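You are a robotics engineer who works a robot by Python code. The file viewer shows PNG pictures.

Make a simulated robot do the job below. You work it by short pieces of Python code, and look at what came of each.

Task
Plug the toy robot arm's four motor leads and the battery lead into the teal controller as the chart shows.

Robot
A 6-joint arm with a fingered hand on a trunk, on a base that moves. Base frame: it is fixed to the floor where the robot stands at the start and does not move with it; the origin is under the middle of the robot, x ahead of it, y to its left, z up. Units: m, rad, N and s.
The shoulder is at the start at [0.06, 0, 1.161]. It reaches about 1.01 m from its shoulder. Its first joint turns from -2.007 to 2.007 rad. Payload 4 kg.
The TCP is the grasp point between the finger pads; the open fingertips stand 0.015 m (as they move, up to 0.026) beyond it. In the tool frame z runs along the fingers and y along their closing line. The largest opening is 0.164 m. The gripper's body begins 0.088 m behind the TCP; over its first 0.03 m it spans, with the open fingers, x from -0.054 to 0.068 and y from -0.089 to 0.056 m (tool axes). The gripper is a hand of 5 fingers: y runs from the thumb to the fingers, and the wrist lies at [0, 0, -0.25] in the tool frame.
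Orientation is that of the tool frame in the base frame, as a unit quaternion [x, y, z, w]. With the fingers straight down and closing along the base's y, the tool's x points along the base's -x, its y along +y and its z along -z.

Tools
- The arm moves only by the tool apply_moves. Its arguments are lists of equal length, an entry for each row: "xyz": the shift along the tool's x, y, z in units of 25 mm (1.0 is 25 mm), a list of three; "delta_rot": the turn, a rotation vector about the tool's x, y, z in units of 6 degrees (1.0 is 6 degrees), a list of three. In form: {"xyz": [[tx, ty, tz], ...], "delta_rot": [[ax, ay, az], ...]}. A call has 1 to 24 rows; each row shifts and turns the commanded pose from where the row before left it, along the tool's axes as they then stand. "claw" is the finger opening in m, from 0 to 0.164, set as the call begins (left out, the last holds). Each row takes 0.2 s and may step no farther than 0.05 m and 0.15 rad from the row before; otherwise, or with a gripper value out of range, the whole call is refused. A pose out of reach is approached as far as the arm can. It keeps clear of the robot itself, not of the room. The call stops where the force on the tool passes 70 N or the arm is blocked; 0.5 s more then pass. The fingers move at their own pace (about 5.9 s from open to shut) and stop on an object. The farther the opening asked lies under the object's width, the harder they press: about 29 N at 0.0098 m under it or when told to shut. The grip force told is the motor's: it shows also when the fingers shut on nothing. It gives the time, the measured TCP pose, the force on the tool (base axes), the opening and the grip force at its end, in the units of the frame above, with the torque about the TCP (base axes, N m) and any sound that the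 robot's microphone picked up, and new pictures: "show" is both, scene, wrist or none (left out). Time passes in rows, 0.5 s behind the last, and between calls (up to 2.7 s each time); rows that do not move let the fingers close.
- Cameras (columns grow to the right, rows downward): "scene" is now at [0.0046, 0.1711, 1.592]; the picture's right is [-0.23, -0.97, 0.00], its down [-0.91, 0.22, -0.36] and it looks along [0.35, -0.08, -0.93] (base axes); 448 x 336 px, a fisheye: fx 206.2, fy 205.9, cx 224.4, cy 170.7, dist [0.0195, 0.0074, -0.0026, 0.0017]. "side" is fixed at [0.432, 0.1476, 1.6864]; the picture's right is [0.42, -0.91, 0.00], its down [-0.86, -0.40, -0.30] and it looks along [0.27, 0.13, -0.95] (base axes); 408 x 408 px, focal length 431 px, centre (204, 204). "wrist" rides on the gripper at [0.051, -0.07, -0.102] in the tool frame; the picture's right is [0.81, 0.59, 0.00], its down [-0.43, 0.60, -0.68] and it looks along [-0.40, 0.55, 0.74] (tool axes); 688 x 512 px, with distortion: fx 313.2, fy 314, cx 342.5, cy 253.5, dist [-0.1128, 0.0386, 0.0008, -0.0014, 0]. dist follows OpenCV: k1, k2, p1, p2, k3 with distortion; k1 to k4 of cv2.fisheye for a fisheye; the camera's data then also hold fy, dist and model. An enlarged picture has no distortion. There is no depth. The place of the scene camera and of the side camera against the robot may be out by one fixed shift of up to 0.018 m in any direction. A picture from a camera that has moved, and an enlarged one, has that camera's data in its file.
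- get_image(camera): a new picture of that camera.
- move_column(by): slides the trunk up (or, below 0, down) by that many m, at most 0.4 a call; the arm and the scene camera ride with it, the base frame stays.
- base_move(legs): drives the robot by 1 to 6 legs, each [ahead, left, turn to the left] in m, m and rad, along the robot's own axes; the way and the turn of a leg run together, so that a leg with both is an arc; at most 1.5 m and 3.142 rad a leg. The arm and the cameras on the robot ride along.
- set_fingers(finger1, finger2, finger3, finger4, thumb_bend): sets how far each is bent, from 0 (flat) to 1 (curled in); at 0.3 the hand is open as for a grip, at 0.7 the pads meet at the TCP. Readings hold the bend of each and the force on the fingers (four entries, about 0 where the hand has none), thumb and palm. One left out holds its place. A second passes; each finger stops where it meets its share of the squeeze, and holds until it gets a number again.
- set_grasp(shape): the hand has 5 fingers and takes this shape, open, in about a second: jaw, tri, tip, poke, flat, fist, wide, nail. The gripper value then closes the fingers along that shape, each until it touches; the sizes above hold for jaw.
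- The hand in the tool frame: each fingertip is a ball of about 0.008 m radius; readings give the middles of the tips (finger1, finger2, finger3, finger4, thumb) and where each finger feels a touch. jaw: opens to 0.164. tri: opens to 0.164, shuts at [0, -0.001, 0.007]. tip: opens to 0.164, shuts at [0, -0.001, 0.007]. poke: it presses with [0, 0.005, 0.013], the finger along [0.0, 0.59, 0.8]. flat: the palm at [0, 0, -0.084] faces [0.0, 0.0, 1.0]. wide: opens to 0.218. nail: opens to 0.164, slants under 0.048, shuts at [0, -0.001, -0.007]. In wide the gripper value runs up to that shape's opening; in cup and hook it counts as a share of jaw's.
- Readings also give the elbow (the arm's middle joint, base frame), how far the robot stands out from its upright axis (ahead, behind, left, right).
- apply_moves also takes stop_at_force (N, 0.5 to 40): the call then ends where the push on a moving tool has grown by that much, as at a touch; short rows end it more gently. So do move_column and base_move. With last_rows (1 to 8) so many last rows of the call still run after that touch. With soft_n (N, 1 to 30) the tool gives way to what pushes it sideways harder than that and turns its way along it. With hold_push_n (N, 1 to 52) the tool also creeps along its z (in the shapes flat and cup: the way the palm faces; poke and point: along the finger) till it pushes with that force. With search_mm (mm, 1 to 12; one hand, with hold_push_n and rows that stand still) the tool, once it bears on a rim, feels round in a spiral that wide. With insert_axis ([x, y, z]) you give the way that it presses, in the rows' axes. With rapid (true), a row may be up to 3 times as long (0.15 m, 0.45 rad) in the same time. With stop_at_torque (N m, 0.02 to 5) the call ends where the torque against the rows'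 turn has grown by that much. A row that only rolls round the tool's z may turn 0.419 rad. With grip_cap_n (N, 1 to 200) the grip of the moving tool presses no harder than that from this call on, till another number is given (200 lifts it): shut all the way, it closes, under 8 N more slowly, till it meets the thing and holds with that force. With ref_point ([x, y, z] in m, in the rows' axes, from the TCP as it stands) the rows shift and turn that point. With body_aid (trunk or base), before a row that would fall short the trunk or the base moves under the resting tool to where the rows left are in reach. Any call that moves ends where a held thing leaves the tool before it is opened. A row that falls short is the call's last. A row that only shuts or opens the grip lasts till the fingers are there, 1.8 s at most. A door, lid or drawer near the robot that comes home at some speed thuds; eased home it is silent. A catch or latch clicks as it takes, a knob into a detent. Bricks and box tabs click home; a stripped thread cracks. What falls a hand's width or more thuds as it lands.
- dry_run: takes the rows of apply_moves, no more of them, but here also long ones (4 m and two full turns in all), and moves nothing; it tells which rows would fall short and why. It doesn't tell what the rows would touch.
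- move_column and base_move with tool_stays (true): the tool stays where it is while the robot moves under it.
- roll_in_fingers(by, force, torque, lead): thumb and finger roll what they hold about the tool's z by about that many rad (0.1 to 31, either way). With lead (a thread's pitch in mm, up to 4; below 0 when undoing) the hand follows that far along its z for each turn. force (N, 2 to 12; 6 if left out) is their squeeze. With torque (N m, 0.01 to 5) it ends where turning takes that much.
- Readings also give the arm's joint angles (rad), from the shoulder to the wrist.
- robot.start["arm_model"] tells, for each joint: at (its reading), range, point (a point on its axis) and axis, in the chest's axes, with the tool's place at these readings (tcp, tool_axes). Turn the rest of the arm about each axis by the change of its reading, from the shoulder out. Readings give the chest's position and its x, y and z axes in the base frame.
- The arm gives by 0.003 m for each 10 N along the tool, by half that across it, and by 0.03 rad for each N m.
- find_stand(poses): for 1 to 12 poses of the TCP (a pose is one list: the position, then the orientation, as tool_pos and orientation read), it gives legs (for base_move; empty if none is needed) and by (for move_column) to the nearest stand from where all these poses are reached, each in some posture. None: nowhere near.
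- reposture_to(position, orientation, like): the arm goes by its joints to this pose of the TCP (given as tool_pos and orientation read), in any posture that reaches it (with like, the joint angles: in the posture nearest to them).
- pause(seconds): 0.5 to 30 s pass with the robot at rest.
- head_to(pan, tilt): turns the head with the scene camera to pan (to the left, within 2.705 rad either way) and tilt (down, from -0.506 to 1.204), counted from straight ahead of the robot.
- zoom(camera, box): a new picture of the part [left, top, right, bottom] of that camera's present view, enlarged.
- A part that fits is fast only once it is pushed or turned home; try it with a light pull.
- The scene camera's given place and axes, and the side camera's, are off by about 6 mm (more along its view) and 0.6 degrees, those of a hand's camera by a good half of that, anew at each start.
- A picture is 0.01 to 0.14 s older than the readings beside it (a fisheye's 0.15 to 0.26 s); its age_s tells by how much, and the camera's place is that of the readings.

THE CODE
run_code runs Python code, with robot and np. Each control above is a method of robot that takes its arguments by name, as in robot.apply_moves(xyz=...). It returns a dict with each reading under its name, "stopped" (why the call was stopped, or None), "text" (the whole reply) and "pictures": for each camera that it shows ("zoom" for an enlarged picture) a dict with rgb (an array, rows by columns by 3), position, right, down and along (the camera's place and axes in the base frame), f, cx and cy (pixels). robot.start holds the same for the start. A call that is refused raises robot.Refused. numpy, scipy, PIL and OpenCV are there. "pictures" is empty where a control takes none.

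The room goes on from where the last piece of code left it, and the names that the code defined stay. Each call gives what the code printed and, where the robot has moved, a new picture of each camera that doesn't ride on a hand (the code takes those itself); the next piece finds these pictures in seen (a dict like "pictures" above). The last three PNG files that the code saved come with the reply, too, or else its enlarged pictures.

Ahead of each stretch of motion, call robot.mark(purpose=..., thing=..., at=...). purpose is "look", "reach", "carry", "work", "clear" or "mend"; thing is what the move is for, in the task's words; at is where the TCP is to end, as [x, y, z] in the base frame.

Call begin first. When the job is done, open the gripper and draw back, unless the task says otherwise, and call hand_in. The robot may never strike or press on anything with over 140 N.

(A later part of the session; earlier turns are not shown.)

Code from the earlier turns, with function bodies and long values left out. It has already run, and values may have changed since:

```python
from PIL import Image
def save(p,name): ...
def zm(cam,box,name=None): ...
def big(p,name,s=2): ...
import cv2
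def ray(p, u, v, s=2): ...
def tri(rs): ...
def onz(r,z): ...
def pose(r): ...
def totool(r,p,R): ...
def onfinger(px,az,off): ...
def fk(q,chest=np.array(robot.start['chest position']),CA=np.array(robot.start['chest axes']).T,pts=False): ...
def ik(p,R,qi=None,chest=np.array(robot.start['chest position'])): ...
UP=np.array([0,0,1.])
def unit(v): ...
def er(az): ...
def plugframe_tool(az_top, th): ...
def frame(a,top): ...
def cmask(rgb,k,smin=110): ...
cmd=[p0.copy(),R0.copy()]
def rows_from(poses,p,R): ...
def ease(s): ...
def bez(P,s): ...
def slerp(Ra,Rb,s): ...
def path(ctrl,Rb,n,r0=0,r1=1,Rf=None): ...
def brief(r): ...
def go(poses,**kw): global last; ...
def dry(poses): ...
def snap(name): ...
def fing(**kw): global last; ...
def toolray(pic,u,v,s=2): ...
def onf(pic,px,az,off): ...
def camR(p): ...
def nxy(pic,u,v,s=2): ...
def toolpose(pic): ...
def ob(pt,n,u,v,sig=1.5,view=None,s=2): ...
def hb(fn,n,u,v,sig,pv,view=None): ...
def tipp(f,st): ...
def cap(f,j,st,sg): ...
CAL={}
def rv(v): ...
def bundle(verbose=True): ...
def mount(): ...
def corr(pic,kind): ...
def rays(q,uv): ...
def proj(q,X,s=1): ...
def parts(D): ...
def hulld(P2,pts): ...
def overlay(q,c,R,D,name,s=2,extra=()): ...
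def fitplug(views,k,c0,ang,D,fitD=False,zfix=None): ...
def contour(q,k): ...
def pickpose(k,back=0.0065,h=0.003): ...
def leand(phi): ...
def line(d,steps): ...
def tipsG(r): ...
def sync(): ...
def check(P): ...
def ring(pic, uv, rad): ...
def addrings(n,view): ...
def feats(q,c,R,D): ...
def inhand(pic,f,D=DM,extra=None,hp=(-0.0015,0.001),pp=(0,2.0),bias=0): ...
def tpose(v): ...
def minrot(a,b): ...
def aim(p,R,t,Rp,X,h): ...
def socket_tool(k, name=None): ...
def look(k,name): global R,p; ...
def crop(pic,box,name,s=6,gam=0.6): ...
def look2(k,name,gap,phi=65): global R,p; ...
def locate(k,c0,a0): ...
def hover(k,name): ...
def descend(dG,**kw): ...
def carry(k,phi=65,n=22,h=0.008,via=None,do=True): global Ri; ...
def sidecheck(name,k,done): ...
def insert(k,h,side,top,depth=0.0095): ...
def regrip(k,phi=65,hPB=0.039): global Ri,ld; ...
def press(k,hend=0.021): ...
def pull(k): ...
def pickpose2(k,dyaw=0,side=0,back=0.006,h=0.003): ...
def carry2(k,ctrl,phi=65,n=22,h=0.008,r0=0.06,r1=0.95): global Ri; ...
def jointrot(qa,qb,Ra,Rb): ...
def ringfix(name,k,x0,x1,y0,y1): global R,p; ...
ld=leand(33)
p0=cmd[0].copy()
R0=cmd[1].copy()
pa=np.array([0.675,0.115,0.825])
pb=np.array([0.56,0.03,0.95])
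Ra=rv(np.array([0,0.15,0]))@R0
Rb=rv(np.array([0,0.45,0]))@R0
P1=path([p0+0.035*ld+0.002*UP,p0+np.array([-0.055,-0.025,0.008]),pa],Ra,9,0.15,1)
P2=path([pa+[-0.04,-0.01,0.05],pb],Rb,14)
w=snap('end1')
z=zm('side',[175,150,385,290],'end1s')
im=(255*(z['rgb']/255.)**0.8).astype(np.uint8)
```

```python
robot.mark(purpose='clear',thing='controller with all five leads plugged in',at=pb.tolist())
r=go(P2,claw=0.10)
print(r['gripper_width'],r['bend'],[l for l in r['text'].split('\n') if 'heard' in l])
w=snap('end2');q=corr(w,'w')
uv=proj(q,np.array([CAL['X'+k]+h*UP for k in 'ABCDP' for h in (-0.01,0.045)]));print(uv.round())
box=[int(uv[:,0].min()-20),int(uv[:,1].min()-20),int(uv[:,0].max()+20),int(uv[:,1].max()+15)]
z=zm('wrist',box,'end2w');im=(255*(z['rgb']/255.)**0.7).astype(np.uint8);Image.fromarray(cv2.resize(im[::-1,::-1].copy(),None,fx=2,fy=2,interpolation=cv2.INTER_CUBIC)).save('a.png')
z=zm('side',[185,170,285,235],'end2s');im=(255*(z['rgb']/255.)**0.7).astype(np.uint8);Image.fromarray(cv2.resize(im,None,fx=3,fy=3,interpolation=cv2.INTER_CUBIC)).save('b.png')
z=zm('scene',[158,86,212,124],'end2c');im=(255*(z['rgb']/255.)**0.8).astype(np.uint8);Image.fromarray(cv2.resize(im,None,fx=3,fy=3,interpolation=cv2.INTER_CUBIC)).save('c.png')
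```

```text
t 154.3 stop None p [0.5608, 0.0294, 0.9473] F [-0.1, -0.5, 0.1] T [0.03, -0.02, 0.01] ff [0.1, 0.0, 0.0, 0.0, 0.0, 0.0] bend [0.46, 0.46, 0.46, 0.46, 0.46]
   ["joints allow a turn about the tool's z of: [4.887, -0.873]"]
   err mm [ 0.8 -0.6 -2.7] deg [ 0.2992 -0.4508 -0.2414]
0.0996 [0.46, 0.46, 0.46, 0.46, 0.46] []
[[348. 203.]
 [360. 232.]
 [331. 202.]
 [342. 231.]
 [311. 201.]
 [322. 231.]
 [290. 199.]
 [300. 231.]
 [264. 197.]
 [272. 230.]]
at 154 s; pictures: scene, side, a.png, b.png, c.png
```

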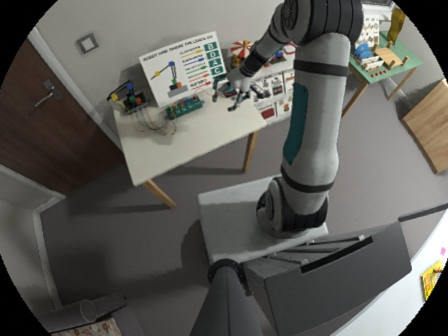

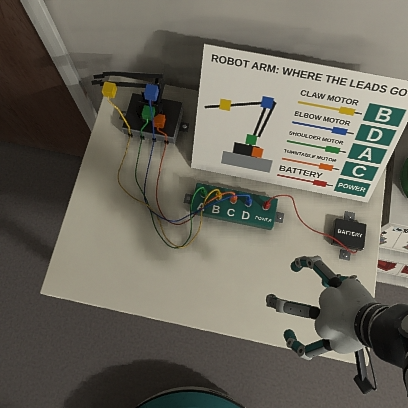

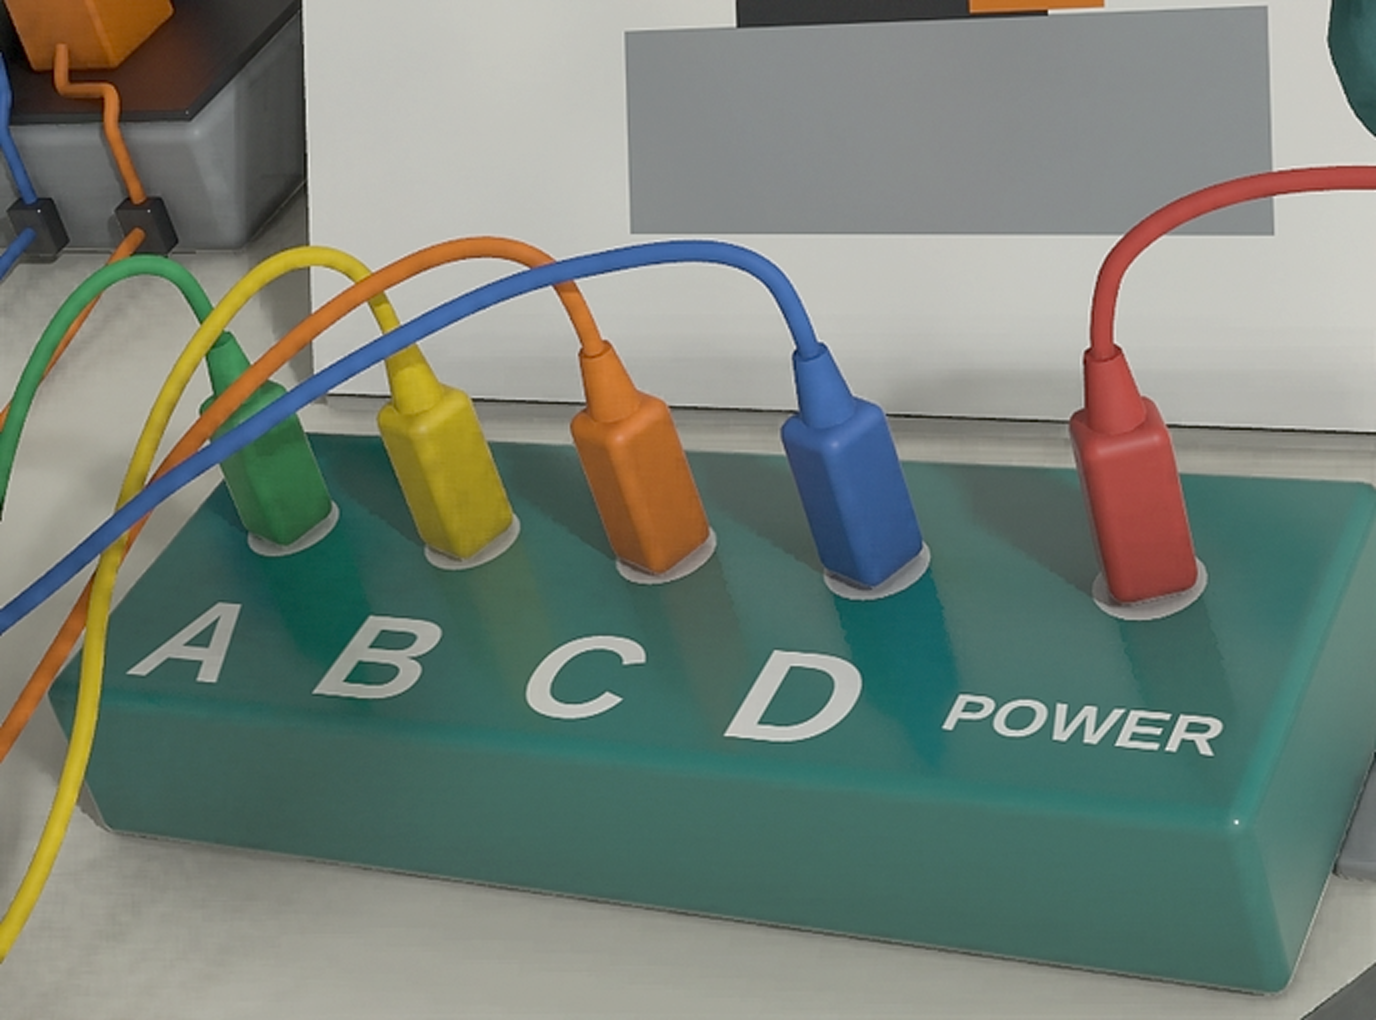

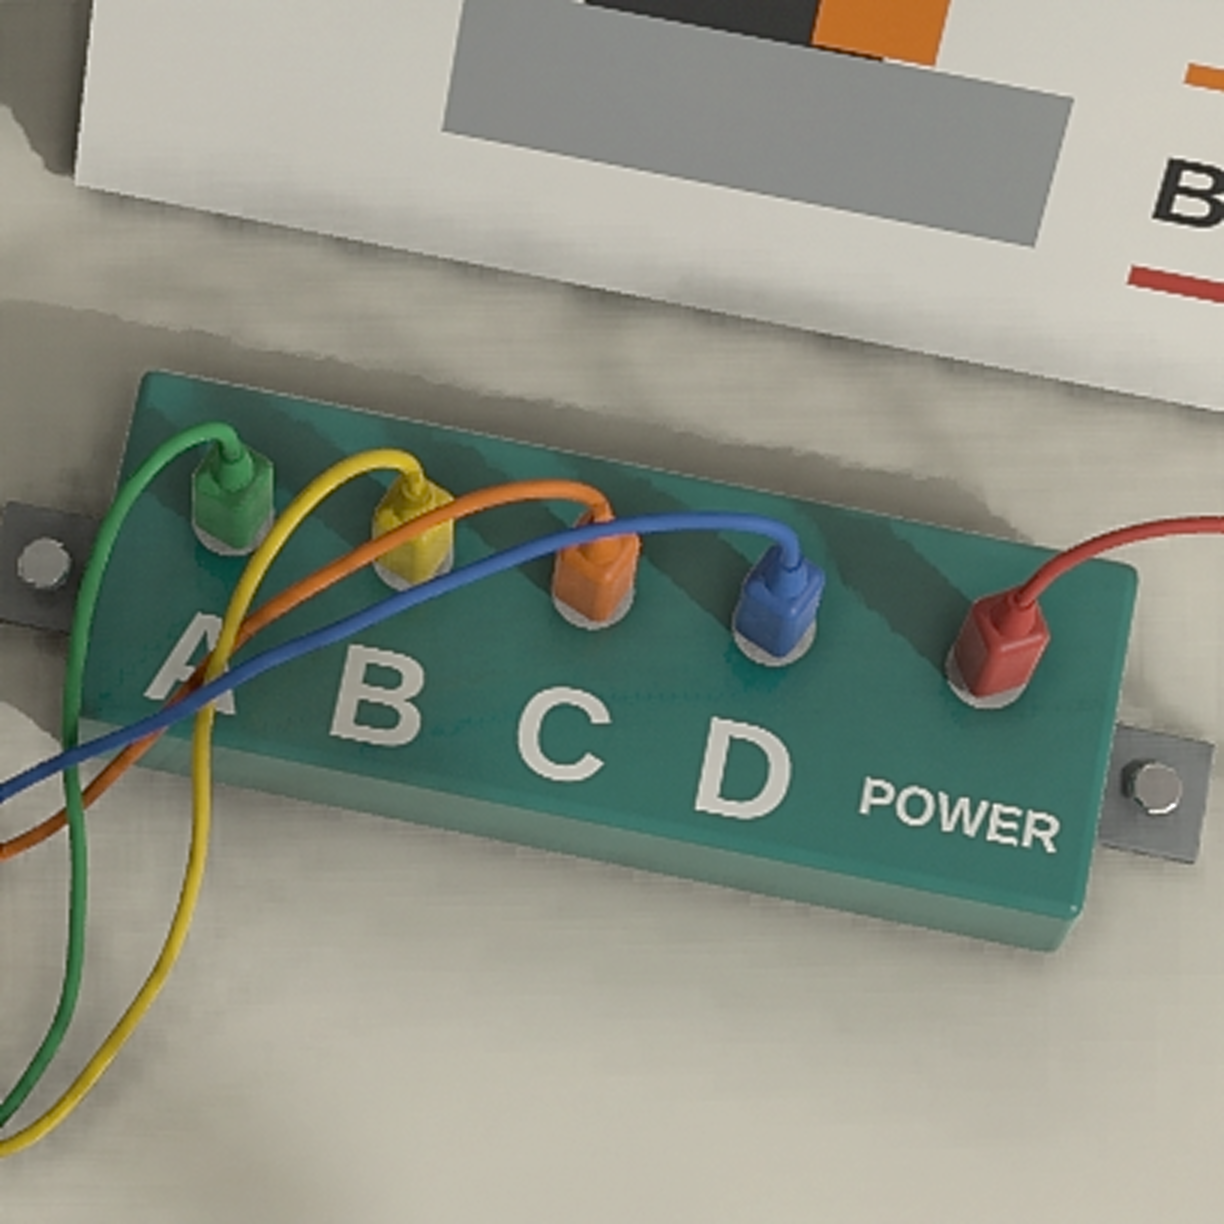

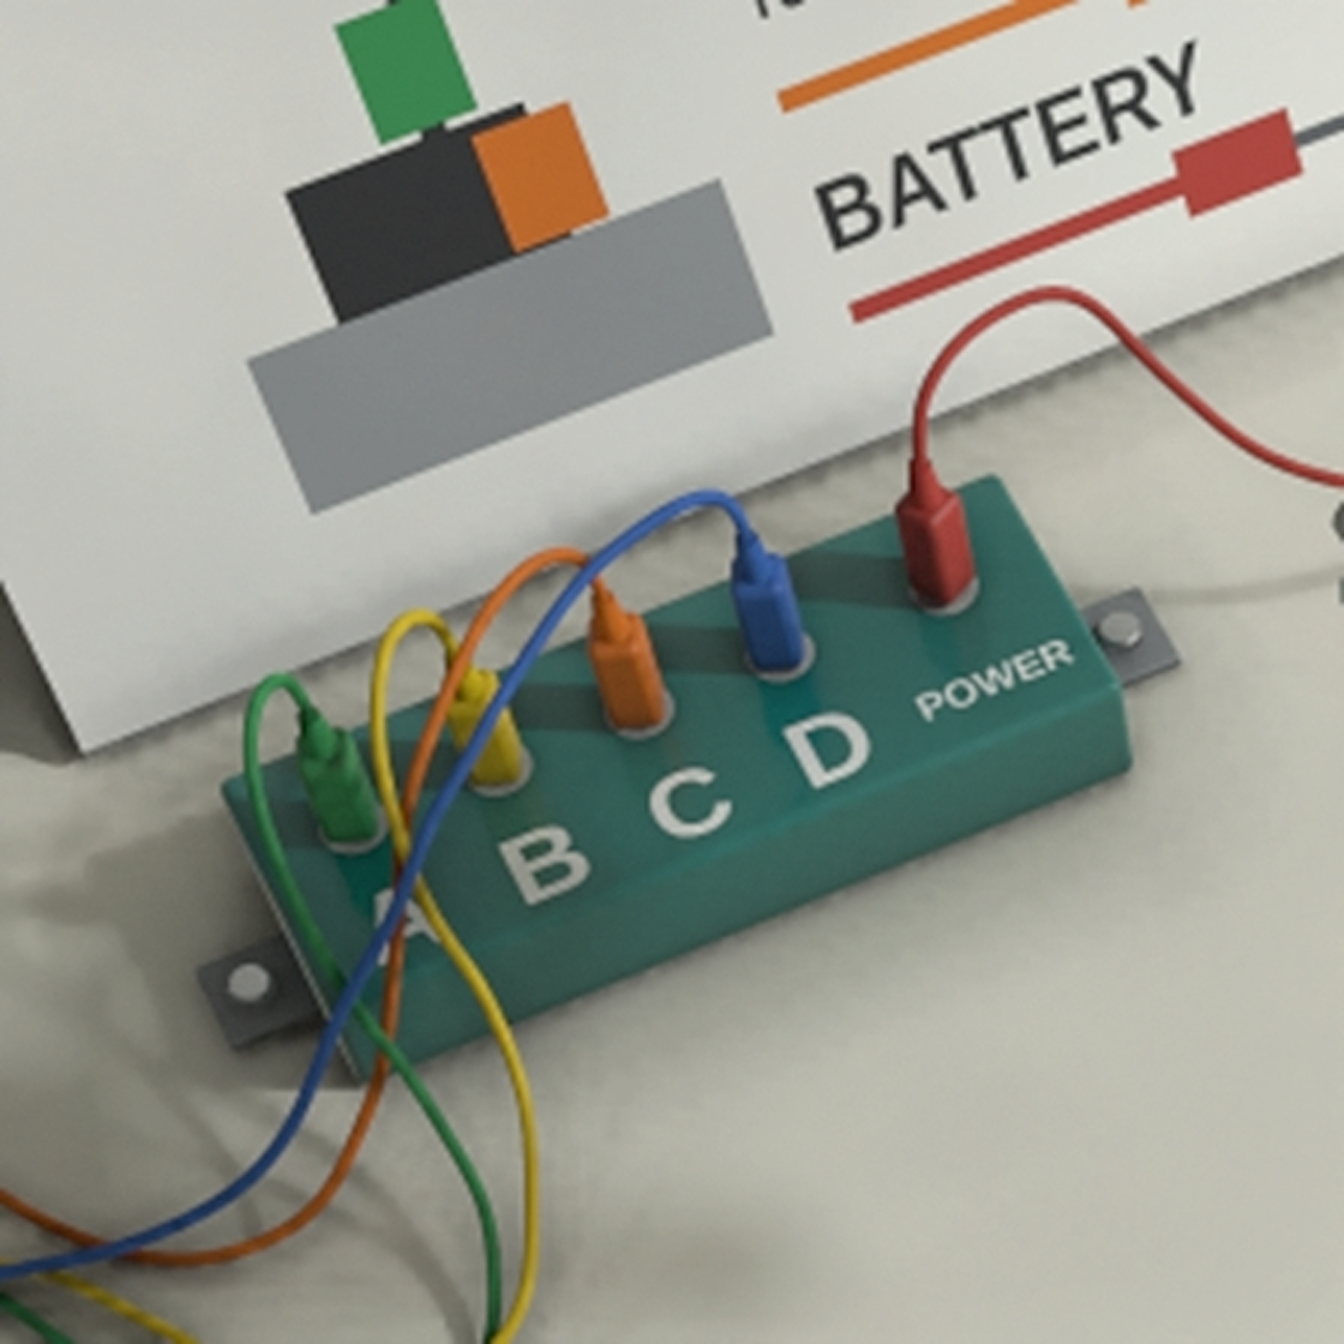

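Request:
hand_in()

```text
Handed in.
```

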